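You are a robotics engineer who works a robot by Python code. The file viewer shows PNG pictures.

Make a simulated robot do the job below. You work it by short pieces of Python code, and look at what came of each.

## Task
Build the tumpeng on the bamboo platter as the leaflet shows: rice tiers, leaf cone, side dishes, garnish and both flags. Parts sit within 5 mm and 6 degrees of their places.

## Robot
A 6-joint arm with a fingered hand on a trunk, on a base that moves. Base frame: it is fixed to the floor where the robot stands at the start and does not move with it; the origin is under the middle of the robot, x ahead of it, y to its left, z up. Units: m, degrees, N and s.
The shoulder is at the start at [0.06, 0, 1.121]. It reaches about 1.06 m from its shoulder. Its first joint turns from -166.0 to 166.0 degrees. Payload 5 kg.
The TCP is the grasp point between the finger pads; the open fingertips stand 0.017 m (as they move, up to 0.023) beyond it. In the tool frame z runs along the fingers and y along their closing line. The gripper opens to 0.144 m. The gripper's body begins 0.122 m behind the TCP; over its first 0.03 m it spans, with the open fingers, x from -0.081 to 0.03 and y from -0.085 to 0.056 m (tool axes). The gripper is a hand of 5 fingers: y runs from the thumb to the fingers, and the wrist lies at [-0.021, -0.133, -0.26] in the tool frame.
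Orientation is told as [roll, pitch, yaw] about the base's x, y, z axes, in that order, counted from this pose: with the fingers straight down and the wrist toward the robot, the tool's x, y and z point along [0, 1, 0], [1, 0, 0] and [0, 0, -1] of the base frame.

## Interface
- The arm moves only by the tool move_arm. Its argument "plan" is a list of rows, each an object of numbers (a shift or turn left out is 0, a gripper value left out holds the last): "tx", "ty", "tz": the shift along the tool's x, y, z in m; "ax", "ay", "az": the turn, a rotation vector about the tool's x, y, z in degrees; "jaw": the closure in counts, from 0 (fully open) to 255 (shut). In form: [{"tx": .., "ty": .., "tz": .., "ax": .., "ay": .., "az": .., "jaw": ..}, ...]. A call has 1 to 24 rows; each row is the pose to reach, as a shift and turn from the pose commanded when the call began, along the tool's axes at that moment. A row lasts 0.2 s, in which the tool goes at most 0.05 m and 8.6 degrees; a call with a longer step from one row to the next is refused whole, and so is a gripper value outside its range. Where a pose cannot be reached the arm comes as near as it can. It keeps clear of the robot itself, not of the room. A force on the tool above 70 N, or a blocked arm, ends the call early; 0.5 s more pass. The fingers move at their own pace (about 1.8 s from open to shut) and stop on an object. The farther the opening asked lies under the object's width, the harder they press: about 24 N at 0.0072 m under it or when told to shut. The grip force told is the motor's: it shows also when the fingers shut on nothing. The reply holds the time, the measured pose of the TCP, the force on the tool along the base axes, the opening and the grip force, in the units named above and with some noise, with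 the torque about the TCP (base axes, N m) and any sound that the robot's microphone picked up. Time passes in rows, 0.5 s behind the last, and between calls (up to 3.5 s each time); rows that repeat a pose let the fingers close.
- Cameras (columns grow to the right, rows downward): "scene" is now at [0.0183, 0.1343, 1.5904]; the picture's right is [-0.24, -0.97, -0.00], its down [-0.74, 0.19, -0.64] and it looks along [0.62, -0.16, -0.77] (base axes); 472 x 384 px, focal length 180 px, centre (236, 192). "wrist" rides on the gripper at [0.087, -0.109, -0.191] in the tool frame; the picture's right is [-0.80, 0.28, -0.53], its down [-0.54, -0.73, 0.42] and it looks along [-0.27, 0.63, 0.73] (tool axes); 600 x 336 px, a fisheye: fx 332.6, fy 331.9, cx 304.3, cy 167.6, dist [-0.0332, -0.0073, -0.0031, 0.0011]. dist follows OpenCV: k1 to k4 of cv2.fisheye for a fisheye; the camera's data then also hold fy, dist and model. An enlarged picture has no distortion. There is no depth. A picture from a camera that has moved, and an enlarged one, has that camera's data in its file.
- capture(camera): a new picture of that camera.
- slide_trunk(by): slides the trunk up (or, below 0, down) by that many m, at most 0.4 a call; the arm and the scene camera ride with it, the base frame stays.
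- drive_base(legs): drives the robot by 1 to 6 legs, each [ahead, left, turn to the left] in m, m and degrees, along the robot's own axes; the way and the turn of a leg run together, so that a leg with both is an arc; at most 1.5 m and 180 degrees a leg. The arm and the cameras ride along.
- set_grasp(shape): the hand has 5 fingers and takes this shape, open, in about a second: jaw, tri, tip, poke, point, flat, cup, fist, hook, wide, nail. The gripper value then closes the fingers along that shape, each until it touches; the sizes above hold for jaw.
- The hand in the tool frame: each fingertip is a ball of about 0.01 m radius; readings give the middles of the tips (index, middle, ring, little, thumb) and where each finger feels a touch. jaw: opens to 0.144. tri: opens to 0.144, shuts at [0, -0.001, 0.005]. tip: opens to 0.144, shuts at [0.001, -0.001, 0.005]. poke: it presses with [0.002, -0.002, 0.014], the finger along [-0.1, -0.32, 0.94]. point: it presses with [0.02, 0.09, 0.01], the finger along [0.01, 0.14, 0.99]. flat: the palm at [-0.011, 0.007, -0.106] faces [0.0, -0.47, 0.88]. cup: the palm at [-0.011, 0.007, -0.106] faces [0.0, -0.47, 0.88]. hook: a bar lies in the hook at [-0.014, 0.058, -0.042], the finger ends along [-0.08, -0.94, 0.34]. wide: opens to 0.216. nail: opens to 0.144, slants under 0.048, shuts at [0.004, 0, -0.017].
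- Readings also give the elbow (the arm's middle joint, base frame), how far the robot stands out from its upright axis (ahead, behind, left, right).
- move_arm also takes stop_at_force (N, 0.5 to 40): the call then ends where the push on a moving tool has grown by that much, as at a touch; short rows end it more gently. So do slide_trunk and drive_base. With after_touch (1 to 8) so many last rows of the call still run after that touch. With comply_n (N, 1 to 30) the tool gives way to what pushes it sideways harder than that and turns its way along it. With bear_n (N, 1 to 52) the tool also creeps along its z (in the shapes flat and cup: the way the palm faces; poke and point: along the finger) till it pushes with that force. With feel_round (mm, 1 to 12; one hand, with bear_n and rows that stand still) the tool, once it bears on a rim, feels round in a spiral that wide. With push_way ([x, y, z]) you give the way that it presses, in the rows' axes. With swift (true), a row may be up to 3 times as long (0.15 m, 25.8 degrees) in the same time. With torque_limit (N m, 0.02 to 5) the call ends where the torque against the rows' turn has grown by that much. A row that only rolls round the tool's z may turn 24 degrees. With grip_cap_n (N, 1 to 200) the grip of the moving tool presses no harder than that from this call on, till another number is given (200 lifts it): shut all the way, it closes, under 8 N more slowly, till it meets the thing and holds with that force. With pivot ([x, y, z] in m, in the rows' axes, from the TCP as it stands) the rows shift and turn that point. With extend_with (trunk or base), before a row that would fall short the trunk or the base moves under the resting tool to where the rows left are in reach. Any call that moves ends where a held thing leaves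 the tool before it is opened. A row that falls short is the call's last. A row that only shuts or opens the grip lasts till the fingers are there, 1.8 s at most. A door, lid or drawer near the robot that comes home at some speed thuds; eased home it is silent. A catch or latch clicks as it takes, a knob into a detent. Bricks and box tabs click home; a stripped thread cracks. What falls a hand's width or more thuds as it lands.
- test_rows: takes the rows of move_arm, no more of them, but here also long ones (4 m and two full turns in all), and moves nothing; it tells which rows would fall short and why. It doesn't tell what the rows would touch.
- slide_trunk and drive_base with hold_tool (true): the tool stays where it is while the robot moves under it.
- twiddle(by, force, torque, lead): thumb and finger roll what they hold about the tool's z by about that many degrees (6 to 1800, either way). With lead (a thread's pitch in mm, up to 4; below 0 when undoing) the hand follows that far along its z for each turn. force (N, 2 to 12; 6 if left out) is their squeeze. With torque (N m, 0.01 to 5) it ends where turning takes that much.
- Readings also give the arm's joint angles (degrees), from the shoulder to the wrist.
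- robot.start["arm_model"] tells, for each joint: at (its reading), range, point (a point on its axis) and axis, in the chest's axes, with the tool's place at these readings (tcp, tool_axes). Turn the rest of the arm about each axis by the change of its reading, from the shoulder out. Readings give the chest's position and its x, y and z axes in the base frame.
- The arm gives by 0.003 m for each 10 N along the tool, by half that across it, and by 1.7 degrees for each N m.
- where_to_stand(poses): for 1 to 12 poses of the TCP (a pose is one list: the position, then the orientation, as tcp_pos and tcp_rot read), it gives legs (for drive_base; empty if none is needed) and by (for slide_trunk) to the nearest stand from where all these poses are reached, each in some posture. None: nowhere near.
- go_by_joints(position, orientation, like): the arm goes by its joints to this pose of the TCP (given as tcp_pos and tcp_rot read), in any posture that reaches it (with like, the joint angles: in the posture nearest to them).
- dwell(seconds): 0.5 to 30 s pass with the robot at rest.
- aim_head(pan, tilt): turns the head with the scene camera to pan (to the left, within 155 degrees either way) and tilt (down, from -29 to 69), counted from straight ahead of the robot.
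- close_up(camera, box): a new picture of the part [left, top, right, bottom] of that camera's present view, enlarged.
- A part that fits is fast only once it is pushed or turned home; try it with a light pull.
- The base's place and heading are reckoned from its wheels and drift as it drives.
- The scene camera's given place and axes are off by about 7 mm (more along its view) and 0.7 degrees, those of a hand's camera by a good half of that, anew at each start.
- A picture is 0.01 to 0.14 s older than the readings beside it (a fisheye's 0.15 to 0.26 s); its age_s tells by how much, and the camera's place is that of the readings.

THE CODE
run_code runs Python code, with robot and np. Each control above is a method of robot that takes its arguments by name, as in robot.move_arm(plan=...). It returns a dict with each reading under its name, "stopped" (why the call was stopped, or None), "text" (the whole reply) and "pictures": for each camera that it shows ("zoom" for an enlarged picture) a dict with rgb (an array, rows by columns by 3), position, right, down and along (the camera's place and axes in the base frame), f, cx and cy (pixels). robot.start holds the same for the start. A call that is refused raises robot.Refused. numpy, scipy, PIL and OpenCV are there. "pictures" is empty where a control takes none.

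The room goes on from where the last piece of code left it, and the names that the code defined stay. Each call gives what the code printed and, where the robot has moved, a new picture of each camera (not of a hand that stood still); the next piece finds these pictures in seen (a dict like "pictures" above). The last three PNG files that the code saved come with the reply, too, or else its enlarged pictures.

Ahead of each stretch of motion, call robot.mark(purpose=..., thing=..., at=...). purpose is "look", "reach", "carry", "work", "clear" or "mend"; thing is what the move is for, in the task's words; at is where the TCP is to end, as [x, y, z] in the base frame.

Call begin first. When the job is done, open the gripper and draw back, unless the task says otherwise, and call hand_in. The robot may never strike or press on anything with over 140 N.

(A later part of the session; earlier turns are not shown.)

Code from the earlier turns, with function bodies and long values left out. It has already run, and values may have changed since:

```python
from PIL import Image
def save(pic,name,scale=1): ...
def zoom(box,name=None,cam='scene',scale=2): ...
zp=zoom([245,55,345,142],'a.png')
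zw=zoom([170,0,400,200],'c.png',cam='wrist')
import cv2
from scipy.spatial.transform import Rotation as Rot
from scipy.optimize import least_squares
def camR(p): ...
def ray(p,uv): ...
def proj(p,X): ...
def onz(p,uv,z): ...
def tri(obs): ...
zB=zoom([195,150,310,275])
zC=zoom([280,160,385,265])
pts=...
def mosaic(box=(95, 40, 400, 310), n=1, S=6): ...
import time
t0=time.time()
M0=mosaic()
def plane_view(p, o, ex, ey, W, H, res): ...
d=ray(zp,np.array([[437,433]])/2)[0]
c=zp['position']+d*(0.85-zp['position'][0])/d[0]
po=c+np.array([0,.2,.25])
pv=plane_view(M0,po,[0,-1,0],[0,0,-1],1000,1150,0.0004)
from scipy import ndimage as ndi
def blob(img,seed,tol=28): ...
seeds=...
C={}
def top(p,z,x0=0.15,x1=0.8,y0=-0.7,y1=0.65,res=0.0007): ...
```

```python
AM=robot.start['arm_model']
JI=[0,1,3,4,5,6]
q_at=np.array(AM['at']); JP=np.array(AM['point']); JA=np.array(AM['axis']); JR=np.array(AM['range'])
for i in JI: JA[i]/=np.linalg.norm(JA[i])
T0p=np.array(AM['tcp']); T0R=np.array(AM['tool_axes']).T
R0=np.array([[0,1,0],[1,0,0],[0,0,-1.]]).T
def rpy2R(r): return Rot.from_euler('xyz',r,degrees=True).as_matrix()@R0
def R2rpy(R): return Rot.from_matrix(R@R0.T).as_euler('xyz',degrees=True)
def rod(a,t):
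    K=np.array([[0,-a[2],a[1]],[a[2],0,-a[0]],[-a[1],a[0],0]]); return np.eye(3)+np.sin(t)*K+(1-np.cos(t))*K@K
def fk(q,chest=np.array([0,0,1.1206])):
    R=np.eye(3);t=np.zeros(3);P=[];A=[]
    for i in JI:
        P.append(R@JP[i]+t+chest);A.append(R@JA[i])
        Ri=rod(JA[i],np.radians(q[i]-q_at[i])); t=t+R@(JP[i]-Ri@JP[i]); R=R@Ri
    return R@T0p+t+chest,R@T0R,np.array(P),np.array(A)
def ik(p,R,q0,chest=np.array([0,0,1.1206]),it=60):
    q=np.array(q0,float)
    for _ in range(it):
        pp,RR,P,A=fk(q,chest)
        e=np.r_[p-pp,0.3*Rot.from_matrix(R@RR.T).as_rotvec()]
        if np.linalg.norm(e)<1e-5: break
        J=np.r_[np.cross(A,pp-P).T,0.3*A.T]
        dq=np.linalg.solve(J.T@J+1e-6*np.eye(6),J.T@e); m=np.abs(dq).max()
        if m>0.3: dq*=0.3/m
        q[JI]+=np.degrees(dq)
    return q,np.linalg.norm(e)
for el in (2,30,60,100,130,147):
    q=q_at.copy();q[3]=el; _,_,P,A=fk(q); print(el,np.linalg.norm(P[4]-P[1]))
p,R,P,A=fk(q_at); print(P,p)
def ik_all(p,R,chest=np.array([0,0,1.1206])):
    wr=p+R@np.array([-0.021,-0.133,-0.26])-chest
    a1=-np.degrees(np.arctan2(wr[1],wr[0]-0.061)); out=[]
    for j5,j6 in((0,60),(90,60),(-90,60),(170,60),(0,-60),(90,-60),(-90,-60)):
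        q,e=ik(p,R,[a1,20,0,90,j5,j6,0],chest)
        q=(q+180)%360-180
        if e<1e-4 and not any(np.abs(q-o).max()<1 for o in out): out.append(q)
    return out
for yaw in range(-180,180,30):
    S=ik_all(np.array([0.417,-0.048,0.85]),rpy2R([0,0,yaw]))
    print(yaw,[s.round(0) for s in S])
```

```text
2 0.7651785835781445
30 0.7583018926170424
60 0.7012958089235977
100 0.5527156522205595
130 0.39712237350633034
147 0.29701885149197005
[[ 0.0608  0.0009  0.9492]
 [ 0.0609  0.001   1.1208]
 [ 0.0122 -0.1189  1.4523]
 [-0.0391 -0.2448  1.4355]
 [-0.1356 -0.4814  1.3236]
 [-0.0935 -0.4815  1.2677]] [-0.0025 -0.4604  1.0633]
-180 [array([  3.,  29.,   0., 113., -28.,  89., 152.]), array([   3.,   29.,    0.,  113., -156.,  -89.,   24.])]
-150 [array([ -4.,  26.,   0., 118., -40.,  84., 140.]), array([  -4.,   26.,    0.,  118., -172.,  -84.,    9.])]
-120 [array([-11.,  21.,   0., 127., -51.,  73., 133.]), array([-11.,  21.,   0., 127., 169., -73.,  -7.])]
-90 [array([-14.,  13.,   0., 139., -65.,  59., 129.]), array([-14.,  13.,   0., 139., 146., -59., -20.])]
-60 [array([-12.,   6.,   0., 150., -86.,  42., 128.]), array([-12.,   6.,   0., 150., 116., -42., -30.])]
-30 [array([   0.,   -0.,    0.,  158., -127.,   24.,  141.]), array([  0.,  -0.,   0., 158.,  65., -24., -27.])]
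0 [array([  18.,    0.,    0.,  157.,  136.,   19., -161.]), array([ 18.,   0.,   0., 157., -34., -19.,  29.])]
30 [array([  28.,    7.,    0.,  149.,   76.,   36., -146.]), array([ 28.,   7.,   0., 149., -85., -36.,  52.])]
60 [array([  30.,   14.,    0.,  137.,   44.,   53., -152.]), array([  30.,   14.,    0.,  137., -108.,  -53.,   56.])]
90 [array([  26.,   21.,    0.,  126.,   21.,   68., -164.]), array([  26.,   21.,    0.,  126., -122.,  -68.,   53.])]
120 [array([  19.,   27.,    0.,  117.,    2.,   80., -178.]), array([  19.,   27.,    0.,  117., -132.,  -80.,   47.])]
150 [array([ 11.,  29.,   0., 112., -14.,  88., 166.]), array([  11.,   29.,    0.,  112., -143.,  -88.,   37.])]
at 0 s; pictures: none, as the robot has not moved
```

```python
def okq(q,m=0): return all(JR[i,0]+m<=q[i]<=JR[i,1]-m for i in JI)
for dz in (0.0,):
  for d in (0.33,0.42,0.5,0.6,0.7,0.75):
    print('wrist dist',d)
    la=[];lb=[]
    for yaw in range(-180,180,20):
        R=rpy2R([0,0,yaw]); wr=np.array([0.061+d,0,1.10+dz]); p=wr-R@np.array([-0.021,-0.133,-0.26])
        S=ik_all(p,R); S=[s for s in S if s[3]>0]
        a=[s for s in S if s[5]>0]; b=[s for s in S if s[5]<0]
        f=lambda L:('%4d/%3d/%4d%s'%(L[0][4],L[0][5],L[0][6],' ' if okq(L[0]) else '*')) if L else '--'
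        la.append('%d:'%yaw+f(a)); lb.append('%d:'%yaw+f(b))
    print(' A',' '.join(la)); print(' B',' '.join(lb))
```

```text
wrist dist 0.33
 A -180: -20/ 73/ 159  -160: -33/ 71/ 150  -140: -45/ 68/ 142  -120: -57/ 62/ 135  -100: -68/ 54/ 130  -80: -79/ 46/ 127  -60: -92/ 36/ 126  -40:-108/ 26/ 129  -20:-135/ 18/ 143  0: 175/ 13/ 177* 20: 125/ 18/-151  40:  94/ 27/-143  60:  73/ 36/-145  80:  55/ 46/-151  100:  39/ 55/-160  120:  23/ 62/-169  140:   8/ 68/ 179* 160:  -6/ 71/ 169 
 B -180:-159/-73/  20  -160:-173/-71/  10* -140: 171/-68/   0* -120: 156/-62/ -10  -100: 140/-54/ -20  -80: 124/-46/ -28  -60: 106/-36/ -34  -40:  84/-26/ -36  -20:  53/-17/ -27  0:   2/-13/   4  20: -45/-18/  37  40: -71/-27/  50  60: -87/-36/  53  80:-100/-46/  52  100:-111/-55/  49  120:-122/-62/  43  140:-134/-68/  37  160:-146/-71/  29 
wrist dist 0.42
 A -180: -23/ 80/ 156  -160: -35/ 79/ 146  -140: -46/ 74/ 137  -120: -56/ 68/ 129  -100: -65/ 59/ 123  -80: -74/ 49/ 118  -60: -83/ 38/ 114  -40: -94/ 26/ 114  -20:-113/ 14/ 122  0: 176/  6/ 179* 20: 105/ 14/-129  40:  80/ 26/-127  60:  63/ 38/-134  80:  48/ 49/-144  100:  33/ 59/-155  120:  19/ 68/-167  140:   4/ 75/-179* 160:  -9/ 79/ 168 
 B -180:-157/-80/  22  -160:-170/-79/  11* -140: 175/-74/   0* -120: 160/-68/ -13  -100: 146/-59/ -25  -80: 131/-49/ -36  -60: 116/-38/ -45  -40:  99/-26/ -52  -20:  74/-14/ -50  0:   0/ -6/   3  20: -67/-14/  58  40: -86/-26/  65  60: -96/-38/  65  80:-105/-49/  61  100:-114/-59/  56  120:-123/-68/  50  140:-133/-75/  42  160:-144/-79/  33 
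wrist dist 0.5
 A -180: -26/ 88/ 153  -160: -37/ 87/ 141  -140: -47/ 82/ 131  -120: -56/ 74/ 122  -100: -63/ 64/ 115  -80: -69/ 53/ 109  -60: -75/ 40/ 103  -40: -79/ 27/  97  -20: -82/ 13/  91  0:  12/  0/ -13  20:  75/ 14/ -99  40:  65/ 27/-112  60:  53/ 41/-124  80:  41/ 53/-137  100:  28/ 64/-150  120:  14/ 74/-164  140:   0/ 82/-178* 160: -13/ 87/ 167 
 B -180:-153/-88/  25  -160:-166/-87/  12* -140: 179/-82/  -1* -120: 165/-74/ -15* -100: 151/-64/ -29  -80: 138/-53/ -42  -60: 126/-40/ -55  -40: 114/-27/ -68  -20: 104/-13/ -81  0:-- 20: -97/-14/  88  40:-100/-27/  82  60:-104/-41/  76  80:-110/-53/  70  100:-116/-64/  64  120:-123/-74/  57  140:-132/-82/  48  160:-142/-87/  37 
wrist dist 0.6
 A -180: -31/101/ 148  -160: -42/ 99/ 134  -140: -51/ 93/ 123  -120: -57/ 84/ 113  -100: -62/ 73/ 104  -80: -65/ 60/  96  -60: -65/ 46/  88  -40: -63/ 32/  76  -20: -50/ 19/  55  0:  -2/ 11/  -3  20:  40/ 19/ -65  40:  46/ 32/ -93  60:  41/ 46/-112  80:  32/ 60/-129  100:  21/ 73/-145  120:   8/ 84/-162  140:  -4/ 93/-179* 160: -18/ 99/ 163 
 B -180:-148/-101/  31  -160:-161/-99/  15  -140:-175/-93/   0* -120: 171/-84/ -17* -100: 158/-73/ -34  -80: 147/-60/ -50  -60: 138/-46/ -67  -40: 133/-32/ -86  -20: 139/-19/-114  0:-176/-11/-177* 20:-129/-19/ 124  40:-116/-32/ 103  60:-113/-46/  91  80:-114/-60/  83  100:-117/-73/  75  120:-122/-84/  66  140:-128/-93/  56  160:-137/-99/  45 
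wrist dist 0.7
 A -180: -41/120/ 138  -160: -51/117/ 122  -140: -58/110/ 110  -120: -62/ 98/ 100  -100: -63/ 85/  90  -80: -62/ 71/  81  -60: -58/ 57/  70  -40: -50/ 43/  55  -20: -34/ 31/  31  0:  -6/ 27/  -7  20:  18/ 32/ -48  40:  28/ 43/ -78  60:  28/ 57/-101  80:  22/ 71/-121  100:  13/ 86/-141  120:   1/ 99/-161  140: -12/110/ 178* 160: -27/117/ 157 
 B -180:-138/-120/  41  -160:-152/-117/  22  -140:-167/-110/   1* -120: 178/-98/ -19* -100: 166/-85/ -39* -80: 157/-71/ -58  -60: 151/-57/ -78  -40: 151/-43/-101  -20: 161/-31/-132  0:-172/-27/-173* 20:-145/-32/ 148  40:-128/-43/ 123  60:-120/-57/ 109  80:-117/-71/  98  100:-116/-86/  89  120:-117/-99/  79  140:-121/-110/  69  160:-128/-117/  56 
wrist dist 0.75
 A -180: -53/139/ 126  -160: -63/135/ 109  -140: -67/125/  97  -120: -67/112/  88  -100: -66/ 97/  79  -80: -62/ 82/  70  -60: -56/ 67/  58  -40: -46/ 53/  43  -20: -30/ 43/  20  0: -10/ 40/ -10  20:   8/ 44/ -43  40:  18/ 54/ -71  60:  19/ 67/ -95  80:  15/ 82/-117  100:   7/ 97/-138  120:  -5/112/-161  140: -21/125/ 174* 160: -38/135/ 148 
 B -180:-126/-139/  53  -160:-141/-135/  30  -140:-159/-125/   5  -120:-174/-112/ -18* -100: 172/-97/ -41* -80: 164/-82/ -62* -60: 160/-67/ -84  -40: 161/-53/-108  -20: 171/-43/-136* 0:-169/-39/-169* 20:-148/-44/ 159  40:-133/-54/ 136  60:-123/-67/ 121  80:-117/-82/ 109  100:-113/-97/ 100  120:-111/-112/  91  140:-112/-125/  82  160:-116/-135/  70
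at 0 s; pictures: none, as the robot has not moved
```

```python
def wmosaic(F=1000,nx=4,ny=2,box=(0,0,600,336)):
    base=robot.capture(camera='wrist')['pictures']['wrist']
    l,t,r_,b=box
    P={k:base[k] for k in('position','right','down','along')}
    e=np.array([[l,t],[r_,t],[l,b],[r_,b],[(l+r_)/2,t],[(l+r_)/2,b],[l,(t+b)/2],[r_,(t+b)/2]],float)
    c=ray(base,e)@camR(base); n=c[:,:2]/c[:,2:]
    lo=np.maximum(n.min(0),[-1.3,-0.8]);hi=np.minimum(n.max(0),[1.3,0.8])
    W,H=((hi-lo)*F).astype(int); P.update(f=F,cx=-lo[0]*F,cy=-lo[1]*F,cam='wrist')
    best=np.zeros((H,W),np.float32); out=np.zeros((H,W,3),np.float32)
    jj,ii=np.mgrid[0:H,0:W]
    D=np.stack([(ii+.5-P['cx'])/F,(jj+.5-P['cy'])/F,np.ones((H,W))],-1).reshape(-1,3)@camR(P).T
    for i in range(nx):
        for j in range(ny):
            bx=[max(l,l+(r_-l)*i/nx-6),max(t,t+(b-t)*j/ny-6),min(r_,l+(r_-l)*(i+1)/nx+6),min(b,t+(b-t)*(j+1)/ny+6)]
            z=robot.close_up(camera='wrist',box=[int(v) for v in bx])['pictures']['zoom']
            c=D@camR(z); uv=(c[:,:2]/c[:,2:]*z['f']+[z['cx']-.5,z['cy']-.5]).astype(np.float32).reshape(H,W,2)
            h,w_=z['rgb'].shape[:2]
            wt=np.clip(np.minimum(np.minimum(uv[...,0],w_-1-uv[...,0]),np.minimum(uv[...,1],h-1-uv[...,1])),0,20)*z['f']**4/1e12
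            out+=cv2.remap(z['rgb'].astype(np.float32),uv[...,0],uv[...,1],cv2.INTER_LINEAR)*wt[...,None]; best+=wt
    P['rgb']=np.clip(out/np.maximum(best,1e-9)[...,None],0,255).astype(np.uint8)
    return P
M0['cam']='scene'
V={'S0':M0}
V['W0']=wmosaic(); save(V['W0'],'a.png',0.7); print(V['W0']['rgb'].shape)
for i in range(3):
    r=robot.capture(camera='wrist'); print(r['pictures']['wrist']['position'],r['pictures']['wrist']['along'],r.keys())
```

```text
(1600, 2600, 3)
[-0.113  -0.3755  1.2527] [ 0.6272 -0.2667 -0.7318] dict_keys(['stopped', 'text', 'taken', 'pictures'])
[-0.113  -0.3755  1.2527] [ 0.6272 -0.2667 -0.7318] dict_keys(['stopped', 'text', 'taken', 'pictures'])
[-0.113  -0.3755  1.2527] [ 0.6272 -0.2667 -0.7318] dict_keys(['stopped', 'text', 'taken', 'pictures'])
at 0 s; pictures: a.png
```

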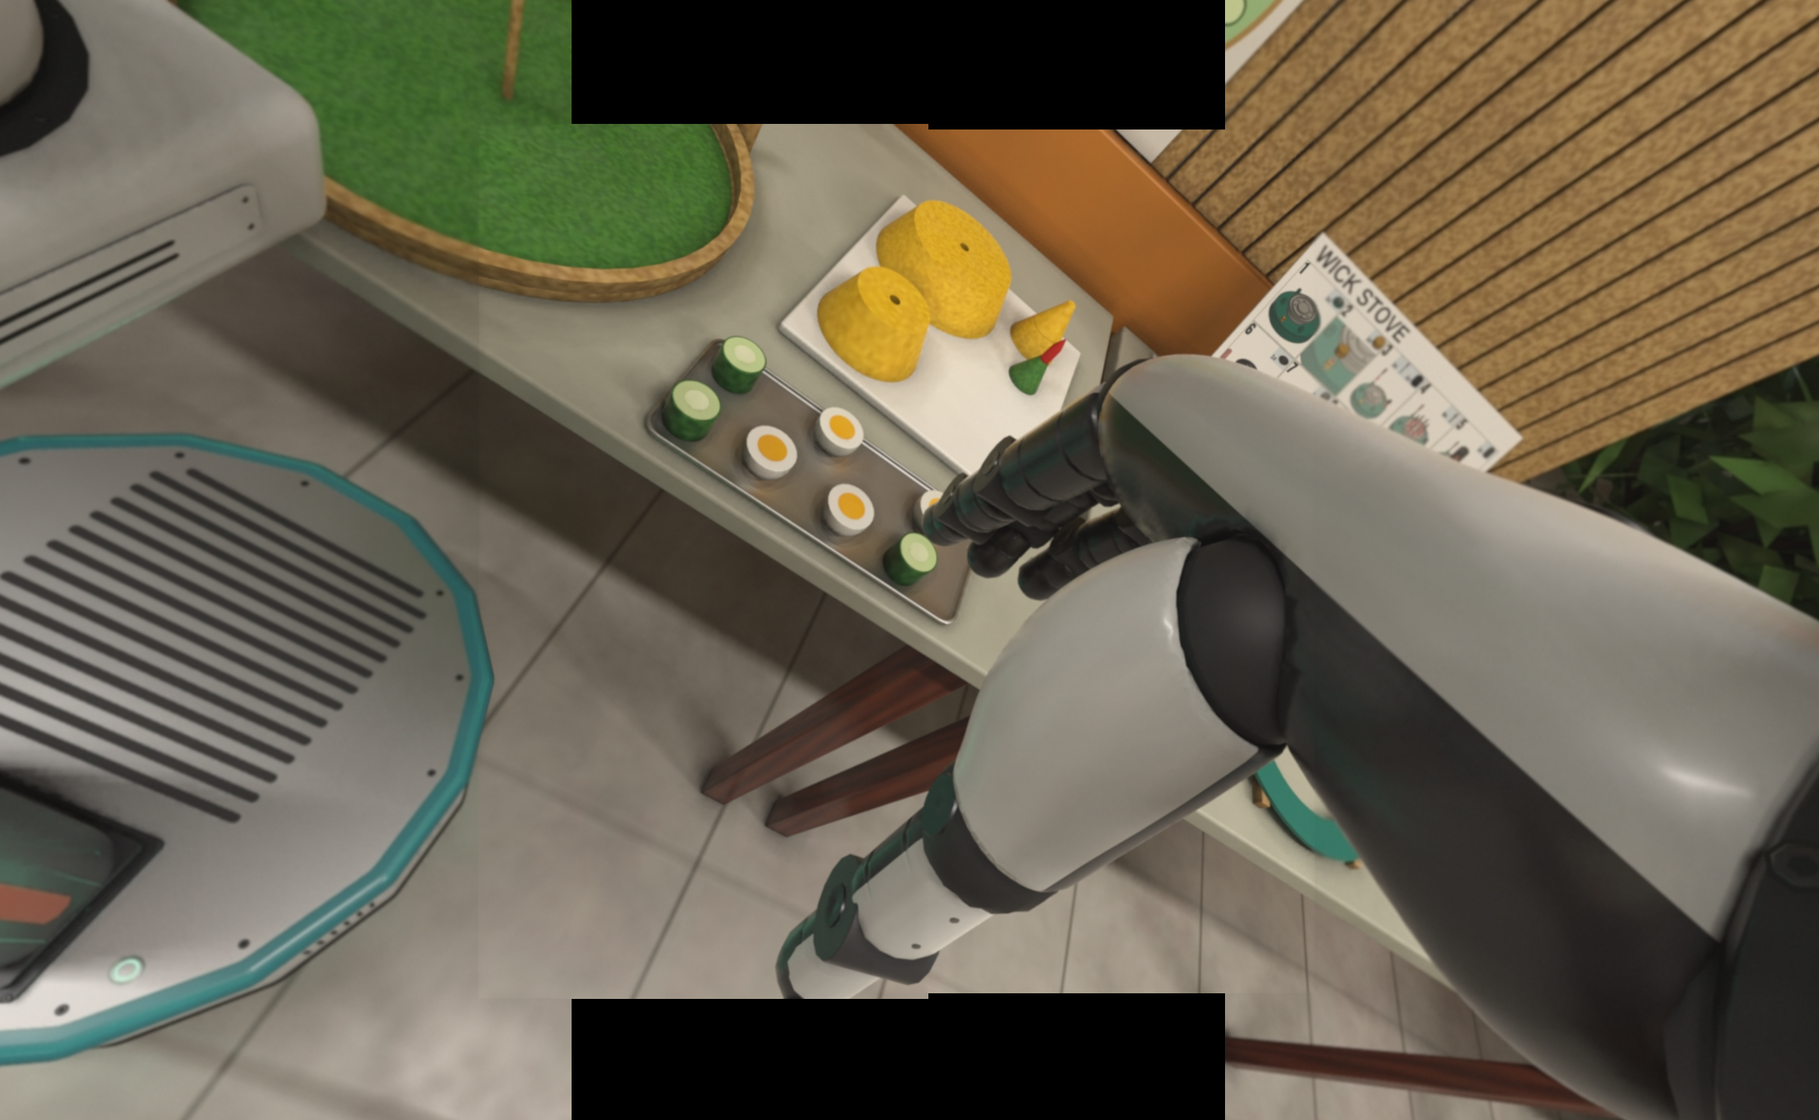

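```python
from scipy.spatial.transform import Slerp
LAST=robot.start
def pose_of(r): return np.array(r['tcp_pos'],float),rpy2R(r['tcp_rot'])
w0=robot.start['pictures']['wrist']
# camera in the tool frame (refined later)
p_,R_=pose_of(LAST); CAMp=R_.T@(w0['position']-p_); CAMR=R_.T@camR(w0); print(CAMp,CAMR.T)
def Y(yaw,roll=0,pitch=0): return rpy2R([roll,pitch,yaw])
def dense(wps,blend):
    # wps: list of (p,R,jaw); rounded corners
    n=len(wps); seg=[]
    def lerp(a,b,t):
        Rr=Rot.from_matrix(b[1]@a[1].T).as_rotvec()
        return (a[0]+(b[0]-a[0])*t,Rot.from_rotvec(Rr*t).as_matrix()@a[1],a[2]+(b[2]-a[2])*t)
    L=[max(np.linalg.norm(wps[i+1][0]-wps[i][0]),0.33*Rot.from_matrix(wps[i+1][1]@wps[i][1].T).magnitude(),1e-6) for i in range(n-1)]
    bl=[0]+list(np.broadcast_to(blend,n-2))+[0]
    out=[wps[0]]
    for i in range(n-1):
        a=min(bl[i]/L[i],0.5 if bl[i+1]>0 else 1); b=min(bl[i+1]/L[i],0.5 if bl[i]>0 else 1)
        for t in np.linspace(a,1-b,40)[1:]: out.append(lerp(wps[i],wps[i+1],t))
        if i<n-2 and b>0:
            a2=min(bl[i+1]/L[i+1],0.5 if bl[i+2]>0 else 1)
            A=lerp(wps[i],wps[i+1],1-b);B=wps[i+1];C_=lerp(wps[i+1],wps[i+2],a2)
            for t in np.linspace(0,1,30)[1:]: out.append(lerp(lerp(A,B,t),lerp(B,C_,t),t))
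    return out,lerp
def make(wps,p0,R0_,jaw0,blend=0.04,v=0.046,w=8.0,v0=0.35,v1=0.25,acc=0.35,nmin=1):
    W=[(p0,R0_,jaw0)]
    for x in wps: W.append((np.array(x[0],float),x[1] if x[1] is not None else W[-1][1],x[2] if len(x)>2 and x[2] is not None else W[-1][2]))
    D,lerp=dense(W,blend)
    ds=np.array([max(np.linalg.norm(D[i+1][0]-D[i][0])/v,np.degrees(Rot.from_matrix(D[i+1][1]@D[i][1].T).magnitude())/w,1e-6) for i in range(len(D)-1)])
    s=np.r_[0,np.cumsum(ds)]; sm=(s[1:]+s[:-1])/2
    sp=np.minimum(1,np.minimum(np.sqrt((v0*.5)**2+2*acc*sm),np.sqrt((v1*.5)**2+2*acc*0.6*(s[-1]-sm))))
    T=np.r_[0,np.cumsum(ds/sp)]; n=max(nmin,int(np.ceil(T[-1])))
    P=[]
    for t in np.linspace(0,T[-1],n+1)[1:]:
        i=min(np.searchsorted(T,t)-1,len(D)-2); P.append(lerp(D[i],D[i+1],min(1,(t-T[i])/(T[i+1]-T[i]))))
    return P
def torows(P,p0,R0_,usejaw=True):
    rows=[]
    for p,R,j in P:
        t=R0_.T@(p-p0); a=np.degrees(Rot.from_matrix(R0_.T@R).as_rotvec())
        d=dict(tx=float(t[0]),ty=float(t[1]),tz=float(t[2]),ax=float(a[0]),ay=float(a[1]),az=float(a[2]))
        if usejaw: d['jaw']=float(np.clip(j,0,255))
        rows.append(d)
    return rows
def chestT(r): return np.array(r['chest position'],float),np.array(r['chest axes'],float).T
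def sim(P,r=None,q=None,chest=None,show=True):
    r=r or LAST; c,Rc=chestT(r) if chest is None else (np.array(chest),np.eye(3)); q=np.array(r['joint angles'] if q is None else q,float); Q=[q];E=[]
    for p,R,_ in P:
        q,e=ik(Rc.T@(p-c),Rc.T@R,q,np.zeros(3)); Q.append(q);E.append(e)
    Q=np.array(Q)
    if show: print('rows',len(P),'min',Q.min(0).round(0),'max',Q.max(0).round(0),'step',np.abs(np.diff(Q,axis=0)).max(0).round(0),'end',Q[-1].round(0),'OK' if all(okq(x,1) for x in Q) and max(E)<1e-4 else 'BAD')
    return Q
JAW=0
def show(r,keys=('t','tcp_pos','tcp_rot','force','wrist_torque','width','grasp_force','joint angles','chest position')):
    print('stopped:',r['stopped'],'|',' '.join('%s=%s'%(k,r[k]) for k in keys if k in r))
    for l in r['text'].split('\n'):
        if any(w in l for w in('touch','sound','short','heard','felt')): print('  >',l)
p0,Rs=pose_of(LAST)
P=make([([0.30,-0.40,1.05],Y(25)),([0.60,-0.43,0.98],Y(45)),([0.62,-0.43,0.85],Y(45))],p0,Rs,0); Q=sim(P)
print(robot.test_rows(plan=torows(P[:24],p0,Rs))['text'])
```

```text
[ 0.0874 -0.1081 -0.1907] [[-0.7972  0.2811 -0.5342]
 [-0.5404 -0.7268  0.424 ]
 [-0.2691  0.6267  0.7313]]
rows 19 min [  48.    9.    0.   51.    3.   86. -152.] max [ 112.   63.    0.  107.   14.  100. -132.] step [ 6.  8.  0. 11.  2.  4.  2.] end [  48.   63.    0.   51.   14.   86. -133.] OK
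every row is in reach
fingertips at the last pose, as now bent (base frame): [[0.673, -0.367, 0.846], [0.691, -0.384, 0.845], [0.708, -0.4, 0.851], [0.721, -0.417, 0.877], [0.563, -0.489, 0.848]]
at 0 s; pictures: scene, wrist
```

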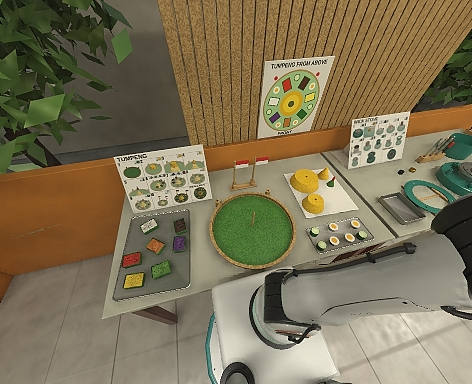

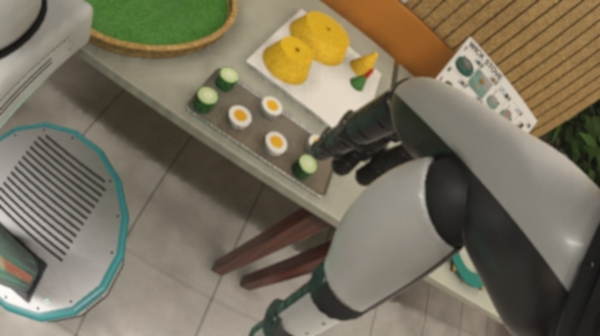

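```python
LOG=[]
def cur():
    return pose_of(LAST)
def run(P,p0,Rs,usejaw=True,quiet=False,**kw):
    global LAST,JAW
    assert len(P)<=24,len(P)
    r=robot.move_arm(plan=torows(P,p0,Rs,usejaw),**kw); LAST=r
    if usejaw: JAW=P[-1][2]
    LOG.append((P[-1],{k:v for k,v in r.items() if k!='pictures'},{k:v for k,v in r['pictures'].get('wrist',{}).items() if k!='rgb'}))
    if not quiet: show(r)
    return r
def go(wps,blend=0.04,v=0.046,w=8.0,v0=0.35,v1=0.25,dry=False,nmin=1,usejaw=True,**kw):
    p0,Rs=cur(); P=make(wps,p0,Rs,JAW,blend,v,w,v0,v1,nmin=nmin); Q=sim(P)
    if dry: return P,Q
    assert all(okq(x,0.5) for x in Q)
    return run(P,p0,Rs,usejaw,**kw)
robot.mark(purpose='reach',thing='big rice tier',at=[0.62,-0.43,0.845])
LAST=robot.set_grasp(shape='wide'); print(LAST['text'])
r=go([([0.33,-0.41,1.04],Y(45),45)]); print(r['text'])
V['W1']=wmosaic(); save(V['W1'],'a.png',0.7)
```

```text
t: 0.9
tcp_pos: [-0.0043, -0.4627, 1.0622]
tcp_rot: [0.1, -0.1, 0.0]
force: [-0.8, 1.0, 0.2]
wrist_torque: [-0.03, -0.03, -0.02]
width: 0.2137
grasp_force: 0.1
shape: wide
fingertips: [[0.0093, 0.1158, -0.0225], [-0.0159, 0.1167, -0.0231], [-0.0385, 0.1182, -0.028], [-0.0652, 0.1094, -0.0546], [0.0001, -0.1186, -0.0224]]
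joint angles: [112.2, 15.1, 0.0, 98.5, 3.1, 100.7, -152.5]
elbow: [0.0117, -0.1205, 1.4501]
trunk travel left (down, up): [-0.53, 0.06]
robot x, y, heading: [-0.0009, 0.0021, 0.2]
stands out: [0.319, 0.319, 0.319, 0.552]
chest position: [-0.0011, 0.0, 1.1206]
chest axes: [[1.0, 0.0, 0.0008], [0.0, 1.0, 0.0009], [-0.0008, -0.0009, 1.0]]
head pan, tilt: [-14.1, 50.2]
rows 11 min [  70.   13.    0.   93.    2.   99. -155.] max [ 112.   21.    0.  102.    3.  101. -152.] step [5. 2. 0. 2. 0. 1. 1.] end [  70.   21.    0.   93.    2.  101. -155.] OK
stopped: None | t=4.2 tcp_pos=[0.332, -0.4097, 1.0387] tcp_rot=[0.2, 0.3, 45.0] force=[-0.3, -0.4, 1.3] wrist_torque=[-0.01, 0.03, -0.03] width=0.1766 grasp_force=0.1 joint angles=[69.5, 20.9, 0.0, 93.9, 2.0, 100.8, -154.9] chest position=[0.0004, -0.0016, 1.1207]
t: 4.2
tcp_pos: [0.332, -0.4097, 1.0387]
tcp_rot: [0.2, 0.3, 45.0]
force: [-0.3, -0.4, 1.3]
wrist_torque: [-0.01, 0.03, -0.03]
width: 0.1766
grasp_force: 0.1
shape: wide
fingertips: [[0.0085, 0.0992, -0.0051], [-0.0156, 0.0984, -0.0056], [-0.0383, 0.1003, -0.012], [-0.0608, 0.0964, -0.0377], [0.0003, -0.0996, -0.0069]]
joint angles: [69.5, 20.9, 0.0, 93.9, 2.0, 100.8, -154.9]
elbow: [0.1169, -0.1523, 1.4377]
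joints allow a turn about the tool's z of: [90.0, -10.0]
trunk travel left (down, up): [-0.53, 0.06]
robot x, y, heading: [-0.0009, 0.0021, 0.2]
stands out: [0.458, 0.319, 0.319, 0.582]
chest position: [0.0004, -0.0016, 1.1207]
chest axes: [[1.0, 0.0, -0.0002], [0.0, 1.0, 0.0009], [0.0002, -0.0009, 1.0]]
head pan, tilt: [-14.1, 50.2]
at 4 s; pictures: scene, wrist, a.png
```

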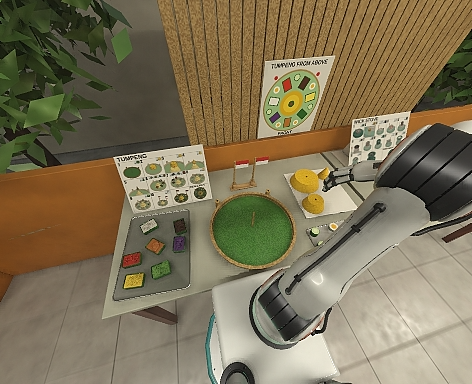

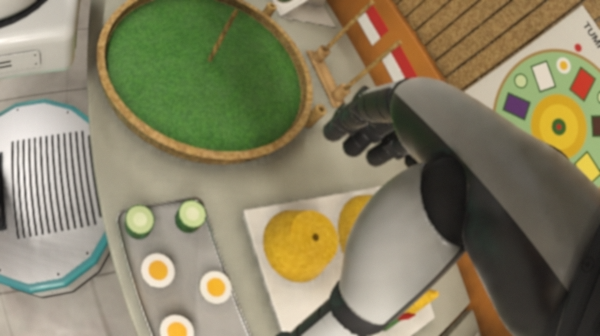

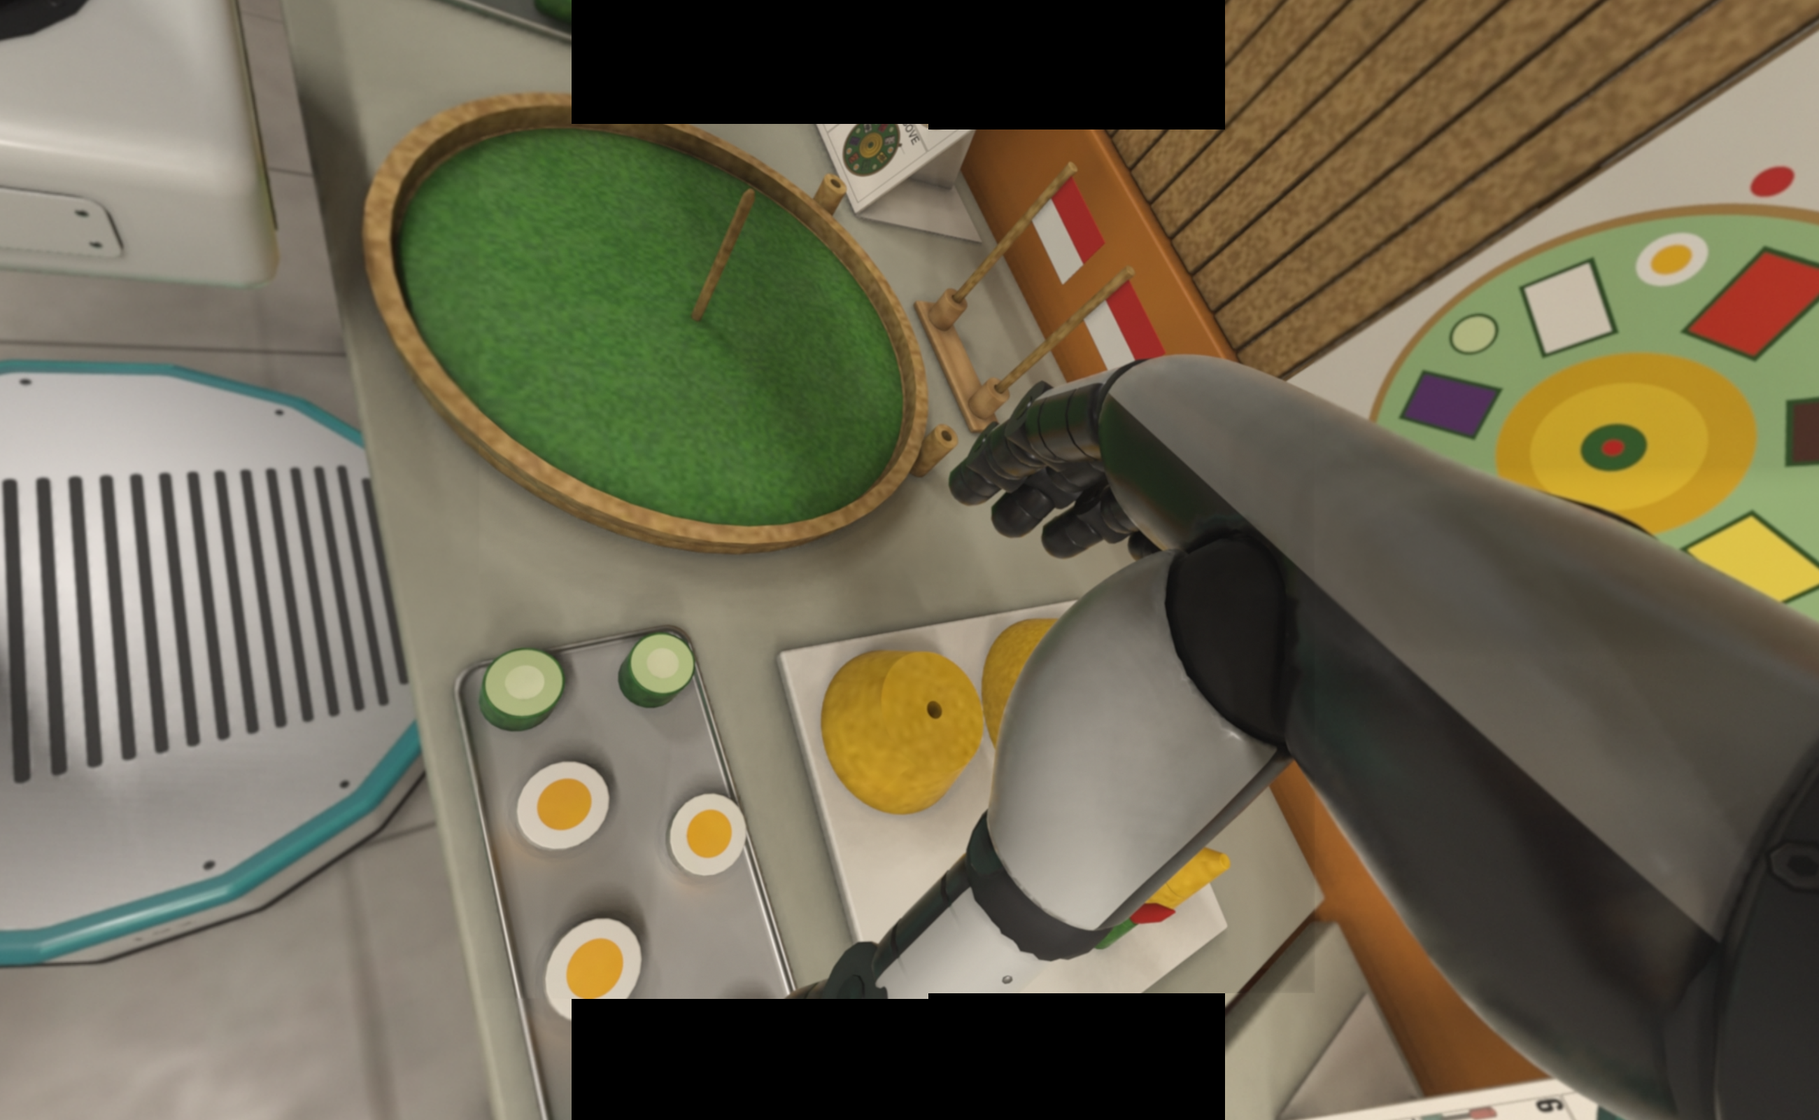

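```python
def smos(box=(95,40,400,310)):
    m=mosaic(box); m['cam']='scene'; return m
V['S1']=smos((190,50,400,290))
def centroid(P,uv,rad=40,frac=0.5):
    # sub-pixel centre of the plain-coloured patch round uv
    x,y=int(uv[0]),int(uv[1]); x0,y0=max(0,x-rad),max(0,y-rad)
    g=cv2.GaussianBlur(P['rgb'][y0:y+rad+1,x0:x+rad+1].astype(np.float32),(0,0),0.8)
    c=np.median(g[y-y0-1:y-y0+2,x-x0-1:x-x0+2].reshape(-1,3),0); d=np.linalg.norm(g-c,axis=2)
    lab,_=ndi.label(d<14); m=lab==lab[y-y0,x-x0]
    for _ in range(3):
        m=ndi.binary_fill_holes(m); ring=ndi.binary_dilation(m,iterations=5)&~ndi.binary_dilation(m,iterations=2)
        th=frac*np.percentile(d[ring],35); lab,_=ndi.label(d<th); m=lab==lab[y-y0,x-x0]
    m=ndi.binary_fill_holes(m); yy,xx=np.nonzero(m)
    return np.array([xx.mean()+x0+.5,yy.mean()+y0+.5]),m.sum()
OBS={}
def addobs(v,d,scale=1,refine=True,rad=50):
    for k,uv in d.items():
        uv=np.array(uv,float)/scale
        if refine:
            u2,a=centroid(V[v],uv,rad); 
            print(v,k,(u2-uv).round(1),a,end=' | '); uv=u2
        OBS[(v,k)]=uv
    print()
addobs('S0',dict(e1=(1431,1118),e2=(1436,1201),e3=(1527,1182),e4=(1563,1102),c1=(1322,1142),c2=(1362,1225),c3=(1606,1164),hb=(1269,820),hm=(1325,956),sL=(734,964),sR=(1038,903),pc=(1176,384),pe=(1088,300),pcu=(1044,431),pL=(1085,229),pR=(1337,205),pe2=(1098,509),pe3=(1201,495)))
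addobs('W0',dict(e1=(842,428),e2=(772,447),e3=(851,505),c1=(744,352),c2=(697,398),c3=(918,550),hb=(964,247),hm=(895,299)),0.7)
addobs('W1',dict(e1=(709,833),e2=(564,804),e3=(595,968),c1=(662,663),c2=(524,682),hm=(934,710),sL=(835,183),sR=(946,435),pc=(1612,447),pe=(1671,259),pcu=(1474,334),pL=(1772,181)),0.7,rad=70)
def crops(items,name,size=160,mag=2):
    T=[]
    for P,uv,lab in items:
        M=np.array([[mag,0,size*mag/2-.5-mag*(uv[0]-.5)],[0,mag,size*mag/2-.5-mag*(uv[1]-.5)]])
        im=cv2.warpAffine(P['rgb'],M,(size*mag,size*mag),flags=cv2.INTER_CUBIC); c=size*mag//2
        cv2.drawMarker(im,(c,c),(0,255,255),cv2.MARKER_CROSS,9,1); cv2.putText(im,lab,(3,14),0,0.5,(255,255,255),1); T.append(im)
    n=max(1,min(len(T),1600//(size*mag)))
    while len(T)%n: T.append(T[0]*0)
    Image.fromarray(np.vstack([np.hstack(T[i:i+n]) for i in range(0,len(T),n)])).save(name)
crops([(V[v],uv,v+' '+k) for (v,k),uv in OBS.items()],'a.png',size=80,mag=2)
save(V['S1'],'b.png')
```

```text
S0 e1 [1.2 0.3] 653 | S0 e2 [0.5 1.5] 776 | S0 e3 [1.1 1.4] 748 | S0 e4 [0.7 0.3] 631 | S0 c1 [0.3 1.2] 350 | S0 c2 [2.4 2.1] 420 | S0 c3 [1.7 0.5] 375 | S0 hb [0.3 0.7] 79 | S0 hm [-0.   0.1] 107 | S0 sL [-0.2  0.5] 90 | S0 sR [0.1 0.5] 85 | S0 pc [0.8 0.2] 99 | S0 pe [1.1 0.7] 398 | S0 pcu [0.3 0.3] 577 | S0 pL [1.1 0.9] 384 | S0 pR [0.  0.5] 355 | S0 pe2 [0.3 0.9] 250 | S0 pe3 [0.5 0.2] 232 | 
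W0 e1 [ 0.8 -1. ] 871 | W0 e2 [1.2 1.5] 1171 | W0 e3 [1.5 1.6] 1054 | W0 c1 [1.8 2.8] 510 | W0 c2 [1.1 2.5] 690 | W0 c3 [2.7 3.1] 515 | W0 hb [1.8 0.6] 83 | W0 hm [0.8 1.3] 123 | 
W1 e1 [0.9 1.1] 3400 | W1 e2 [1.  0.5] 4385 | W1 e3 [0.2 1.1] 5320 | W1 c1 [ 1.9 -0.1] 1471 | W1 c2 [1.7 0.7] 2073 | W1 hm [0.  1.6] 202 | W1 sL [1.5 0.8] 98 | W1 sR [1.5 1.3] 155 | W1 pc [2.8 1. ] 398 | W1 pe [1.9 1. ] 1552 | W1 pcu [1.  0.5] 2248 | W1 pL [1.9 1. ] 1811 |
at 4 s; pictures: a.png, b.png
```

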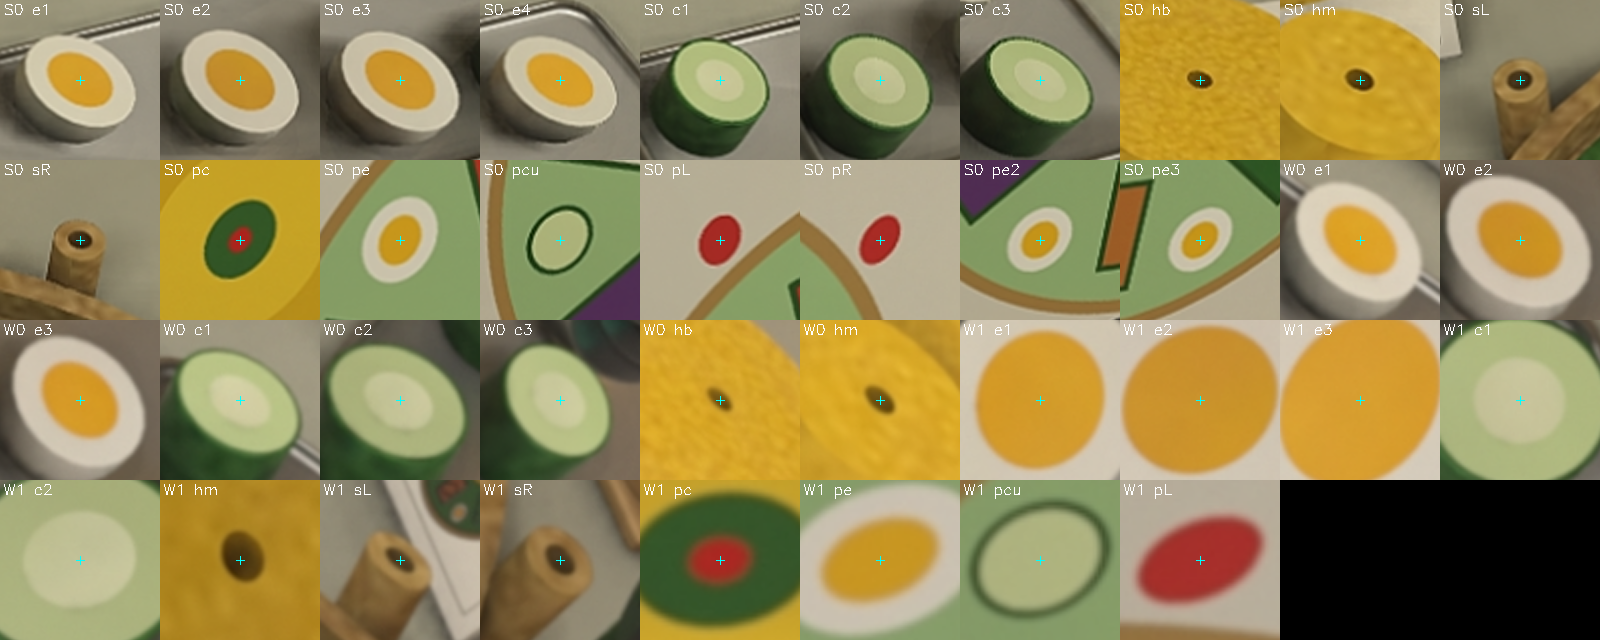

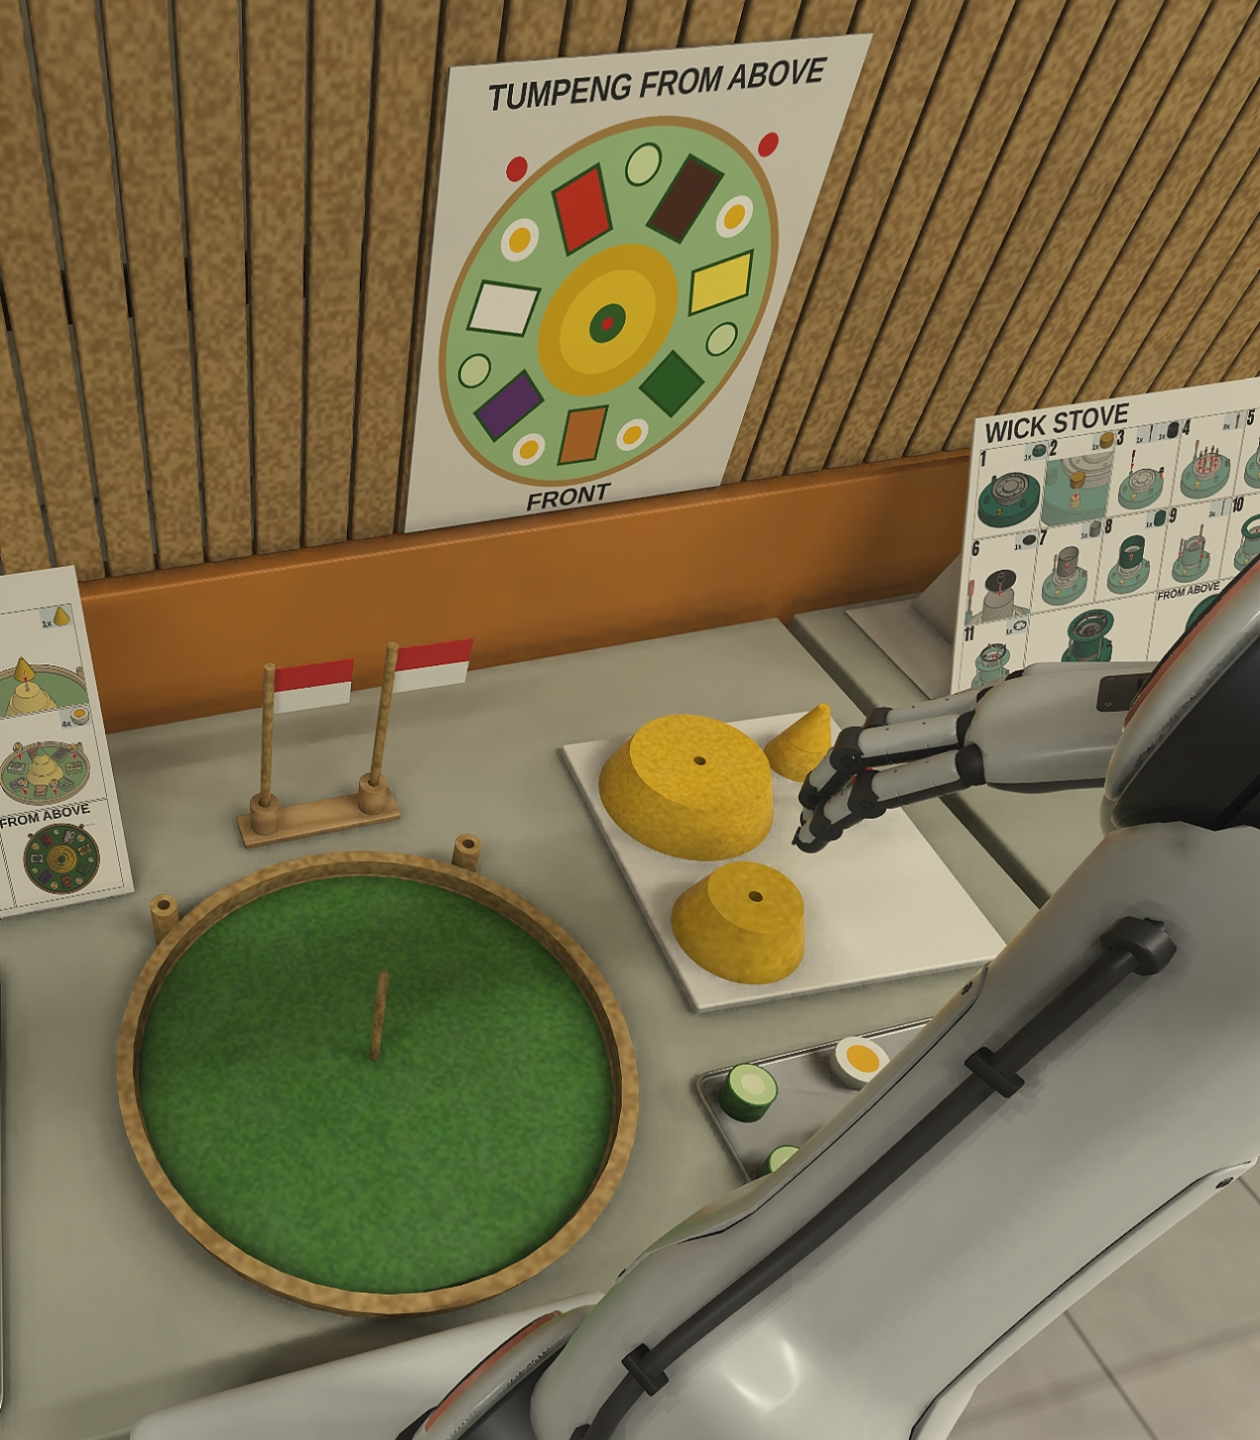

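```python
CAL={'scene':np.zeros(6),'wrist':np.zeros(6)}; STAND={0:np.zeros(3)}; CURST=0
def fix(P,cal=None,st=None,extra=None):
    # the picture with its camera corrected (world = base frame of stand 0)
    cam=P.get('cam') or ('wrist' if P.get('model')=='fisheye' else 'scene')
    d=(cal or CAL)[cam]; R=camR(P); Q=dict(P)
    if extra is not None: d=d+extra
    pos=np.array(P['position'])+R@d[:3]; R=R@Rot.from_rotvec(d[3:]).as_matrix()
    s=(st or STAND)[P.get('stand',0)]
    Rz=Rot.from_rotvec([0,0,s[2]]).as_matrix(); pos=Rz@pos+[s[0],s[1],0]; R=Rz@R
    Q['position']=pos;Q['right'],Q['down'],Q['along']=R.T
    return Q
SIG={}; EQZ=[['e1','e2','e3','e4'],['c1','c2','c3'],['sL','sR'],['pL','pR'],['pe2','pe3']]
PLANE=['pc','pe','pcu','pL','pR','pe2','pe3']; KNOWNZ={}; PT={}
def ba(verbose=True,viewnoise=True):
    global CAL,STAND,PT
    names=sorted({k for v,k in OBS}); cnt={k:sum(1 for v,kk in OBS if kk==k) for k in names}
    cons=set(sum(EQZ,[]))|set(PLANE)
    names=[k for k in names if cnt[k]>=2 or k in cons]
    views=sorted({v for v,k in OBS if k in names}); stands=sorted(s for s in STAND if s!=0)
    X0=[]
    for k in names:
        ob=[(fix(V[v]),uv) for (v,kk),uv in OBS.items() if kk==k]
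        if k in PT: X0.append(PT[k])
        elif len(ob)>=2: X0.append(tri(ob)[0])
        else: X0.append(ob[0][0]['position']+ray(*ob[0])[0]*1.0)
    x0=np.r_[CAL['scene'],CAL['wrist'],0,0.85,np.ravel([STAND[s] for s in stands]),np.zeros(6*len(views)),np.ravel(X0)]
    n0=14+3*len(stands); n1=n0+6*len(views); idx={k:i for i,k in enumerate(names)}
    byv={v:[(idx[k],uv,SIG.get(k,1)) for (vv,k),uv in OBS.items() if vv==v and k in idx] for v in views}
    def res(x,detail=False):
        cal={'scene':x[:6],'wrist':x[6:12]}; st={0:np.zeros(3)}; st.update({s:x[14+3*i:17+3*i] for i,s in enumerate(stands)})
        X=x[n1:].reshape(-1,3); out=[];det={}
        for i,v in enumerate(views):
            ex=x[n0+6*i:n0+6*i+6]
            P=fix({k:V[v][k] for k in V[v] if k!='rgb'},cal,st,ex); ii=[o[0] for o in byv[v]]
            e=proj(P,X[ii])-np.array([o[1] for o in byv[v]]); det[v]={names[j]:ee for j,ee in zip(ii,e)}
            sg=np.array([o[2] for o in byv[v]])[:,None]*(0.4 if P['cam']=='scene' else 0.7)
            out+= [(e/sg).ravel(),ex[:3]/0.00015,ex[3:]/0.0002]
        out+=[x[:3]/0.006,x[3:6]/0.01,x[6:9]/0.003,x[9:12]/0.006]
        for i,s in enumerate(stands): out.append(st[s]/[0.02,0.02,0.03])
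        for g in EQZ:
            z=np.array([X[idx[k],2] for k in g if k in idx]); out.append((z-z.mean())/0.0003)
        pl=np.array([X[idx[k]] for k in PLANE if k in idx]); out.append((pl[:,0]+x[12]*pl[:,1]-x[13])/0.0003)
        for k,(z,s) in KNOWNZ.items(): out.append([(X[idx[k],2]-z)/s])
        return det if detail else np.concatenate(out)
    s=least_squares(res,x0,loss='soft_l1',f_scale=2,x_scale='jac'); x=s.x
    CAL={'scene':x[:6],'wrist':x[6:12]}; STAND.update({s_:x[14+3*i:17+3*i] for i,s_ in enumerate(stands)})
    PT.update({k:x[n1:].reshape(-1,3)[idx[k]] for k in names})
    sd=np.sqrt(np.diag(np.linalg.pinv(s.jac.T@s.jac)))
    for c,o in(('scene',0),('wrist',6)): print(c,(x[o:o+3]*1e3).round(1),np.degrees(x[o+3:o+6]).round(2),'sd',(sd[o:o+3]*1e3).round(1),np.degrees(sd[o+3:o+6]).round(2))
    print('wall',x[12:14],'stands',STAND,'cost',round(s.cost,1),len(s.fun)-len(x))
    for v,d in res(x,True).items(): print(v,'rms %.2f'%np.sqrt(np.mean(np.square(list(d.values())))),{k:e.round(1).tolist() for k,e in d.items() if np.abs(e).max()>1.5})
    if verbose:
        for k in names: print(k,PT[k],(sd[n1+3*idx[k]:n1+3*idx[k]+3]*1e3).round(1))
SIG.update(hb=1.5,hm=1.5,sL=1.5,sR=1.5)
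ba()
```

```text
scene [-0.6  0.2 -3.4] [ 0.69 -0.15  0.09] sd [2.3 3.2 3.7] [0.18 0.2  0.21]
wrist [-2.   0.3 -0.7] [-0.13 -0.52 -0.06] sd [2.4 2.8 2.4] [0.17 0.18 0.21]
wall [0.0036 0.9246] stands {0: array([0., 0., 0.])} cost 3.3 40
S0 rms 0.07 {}
W0 rms 0.15 {}
W1 rms 0.18 {}
c1 [ 0.3253 -0.3243  0.8307] [2.1 2.2 4.4]
c2 [ 0.2551 -0.3182  0.8307] [1.7 2.1 4.4]
c3 [ 0.2547 -0.5281  0.8307] [2.5 3.5 4.4]
e1 [ 0.3247 -0.4225  0.828 ] [2.4 2.9 4.5]
e2 [ 0.2602 -0.3834  0.828 ] [2.  2.5 4.4]
e3 [ 0.2568 -0.4604  0.828 ] [2.2 3.  4.4]
e4 [ 0.3115 -0.5338  0.828 ] [2.7 3.6 4.5]
hb [ 0.6365 -0.4374  0.8596] [4.6 3.7 4.8]
hm [ 0.4742 -0.4026  0.8595] [3.2 3.  4.5]
pL [ 0.9257 -0.2919  1.288 ] [6.2 4.1 3.5]
pR [ 0.9265 -0.5181  1.288 ] [6.7 5.  3.5]
pc [ 0.9261 -0.4051  1.1533] [6.4 4.4 3.6]
pcu [ 0.9256 -0.2795  1.1248] [6.2 4.  3.7]
pe [ 0.9257 -0.3042  1.2338] [6.3 4.1 3.5]
pe2 [ 0.9259 -0.3493  1.0371] [6.3 4.2 4.1]
pe3 [ 0.9263 -0.4612  1.0372] [6.5 4.7 4.1]
sL [0.6003 0.0931 0.8479] [3.7 2.8 4.6]
sR [ 0.6013 -0.1893  0.8479] [3.8 2.5 4.6]
at 4 s; pictures: none, as the robot has not moved
```

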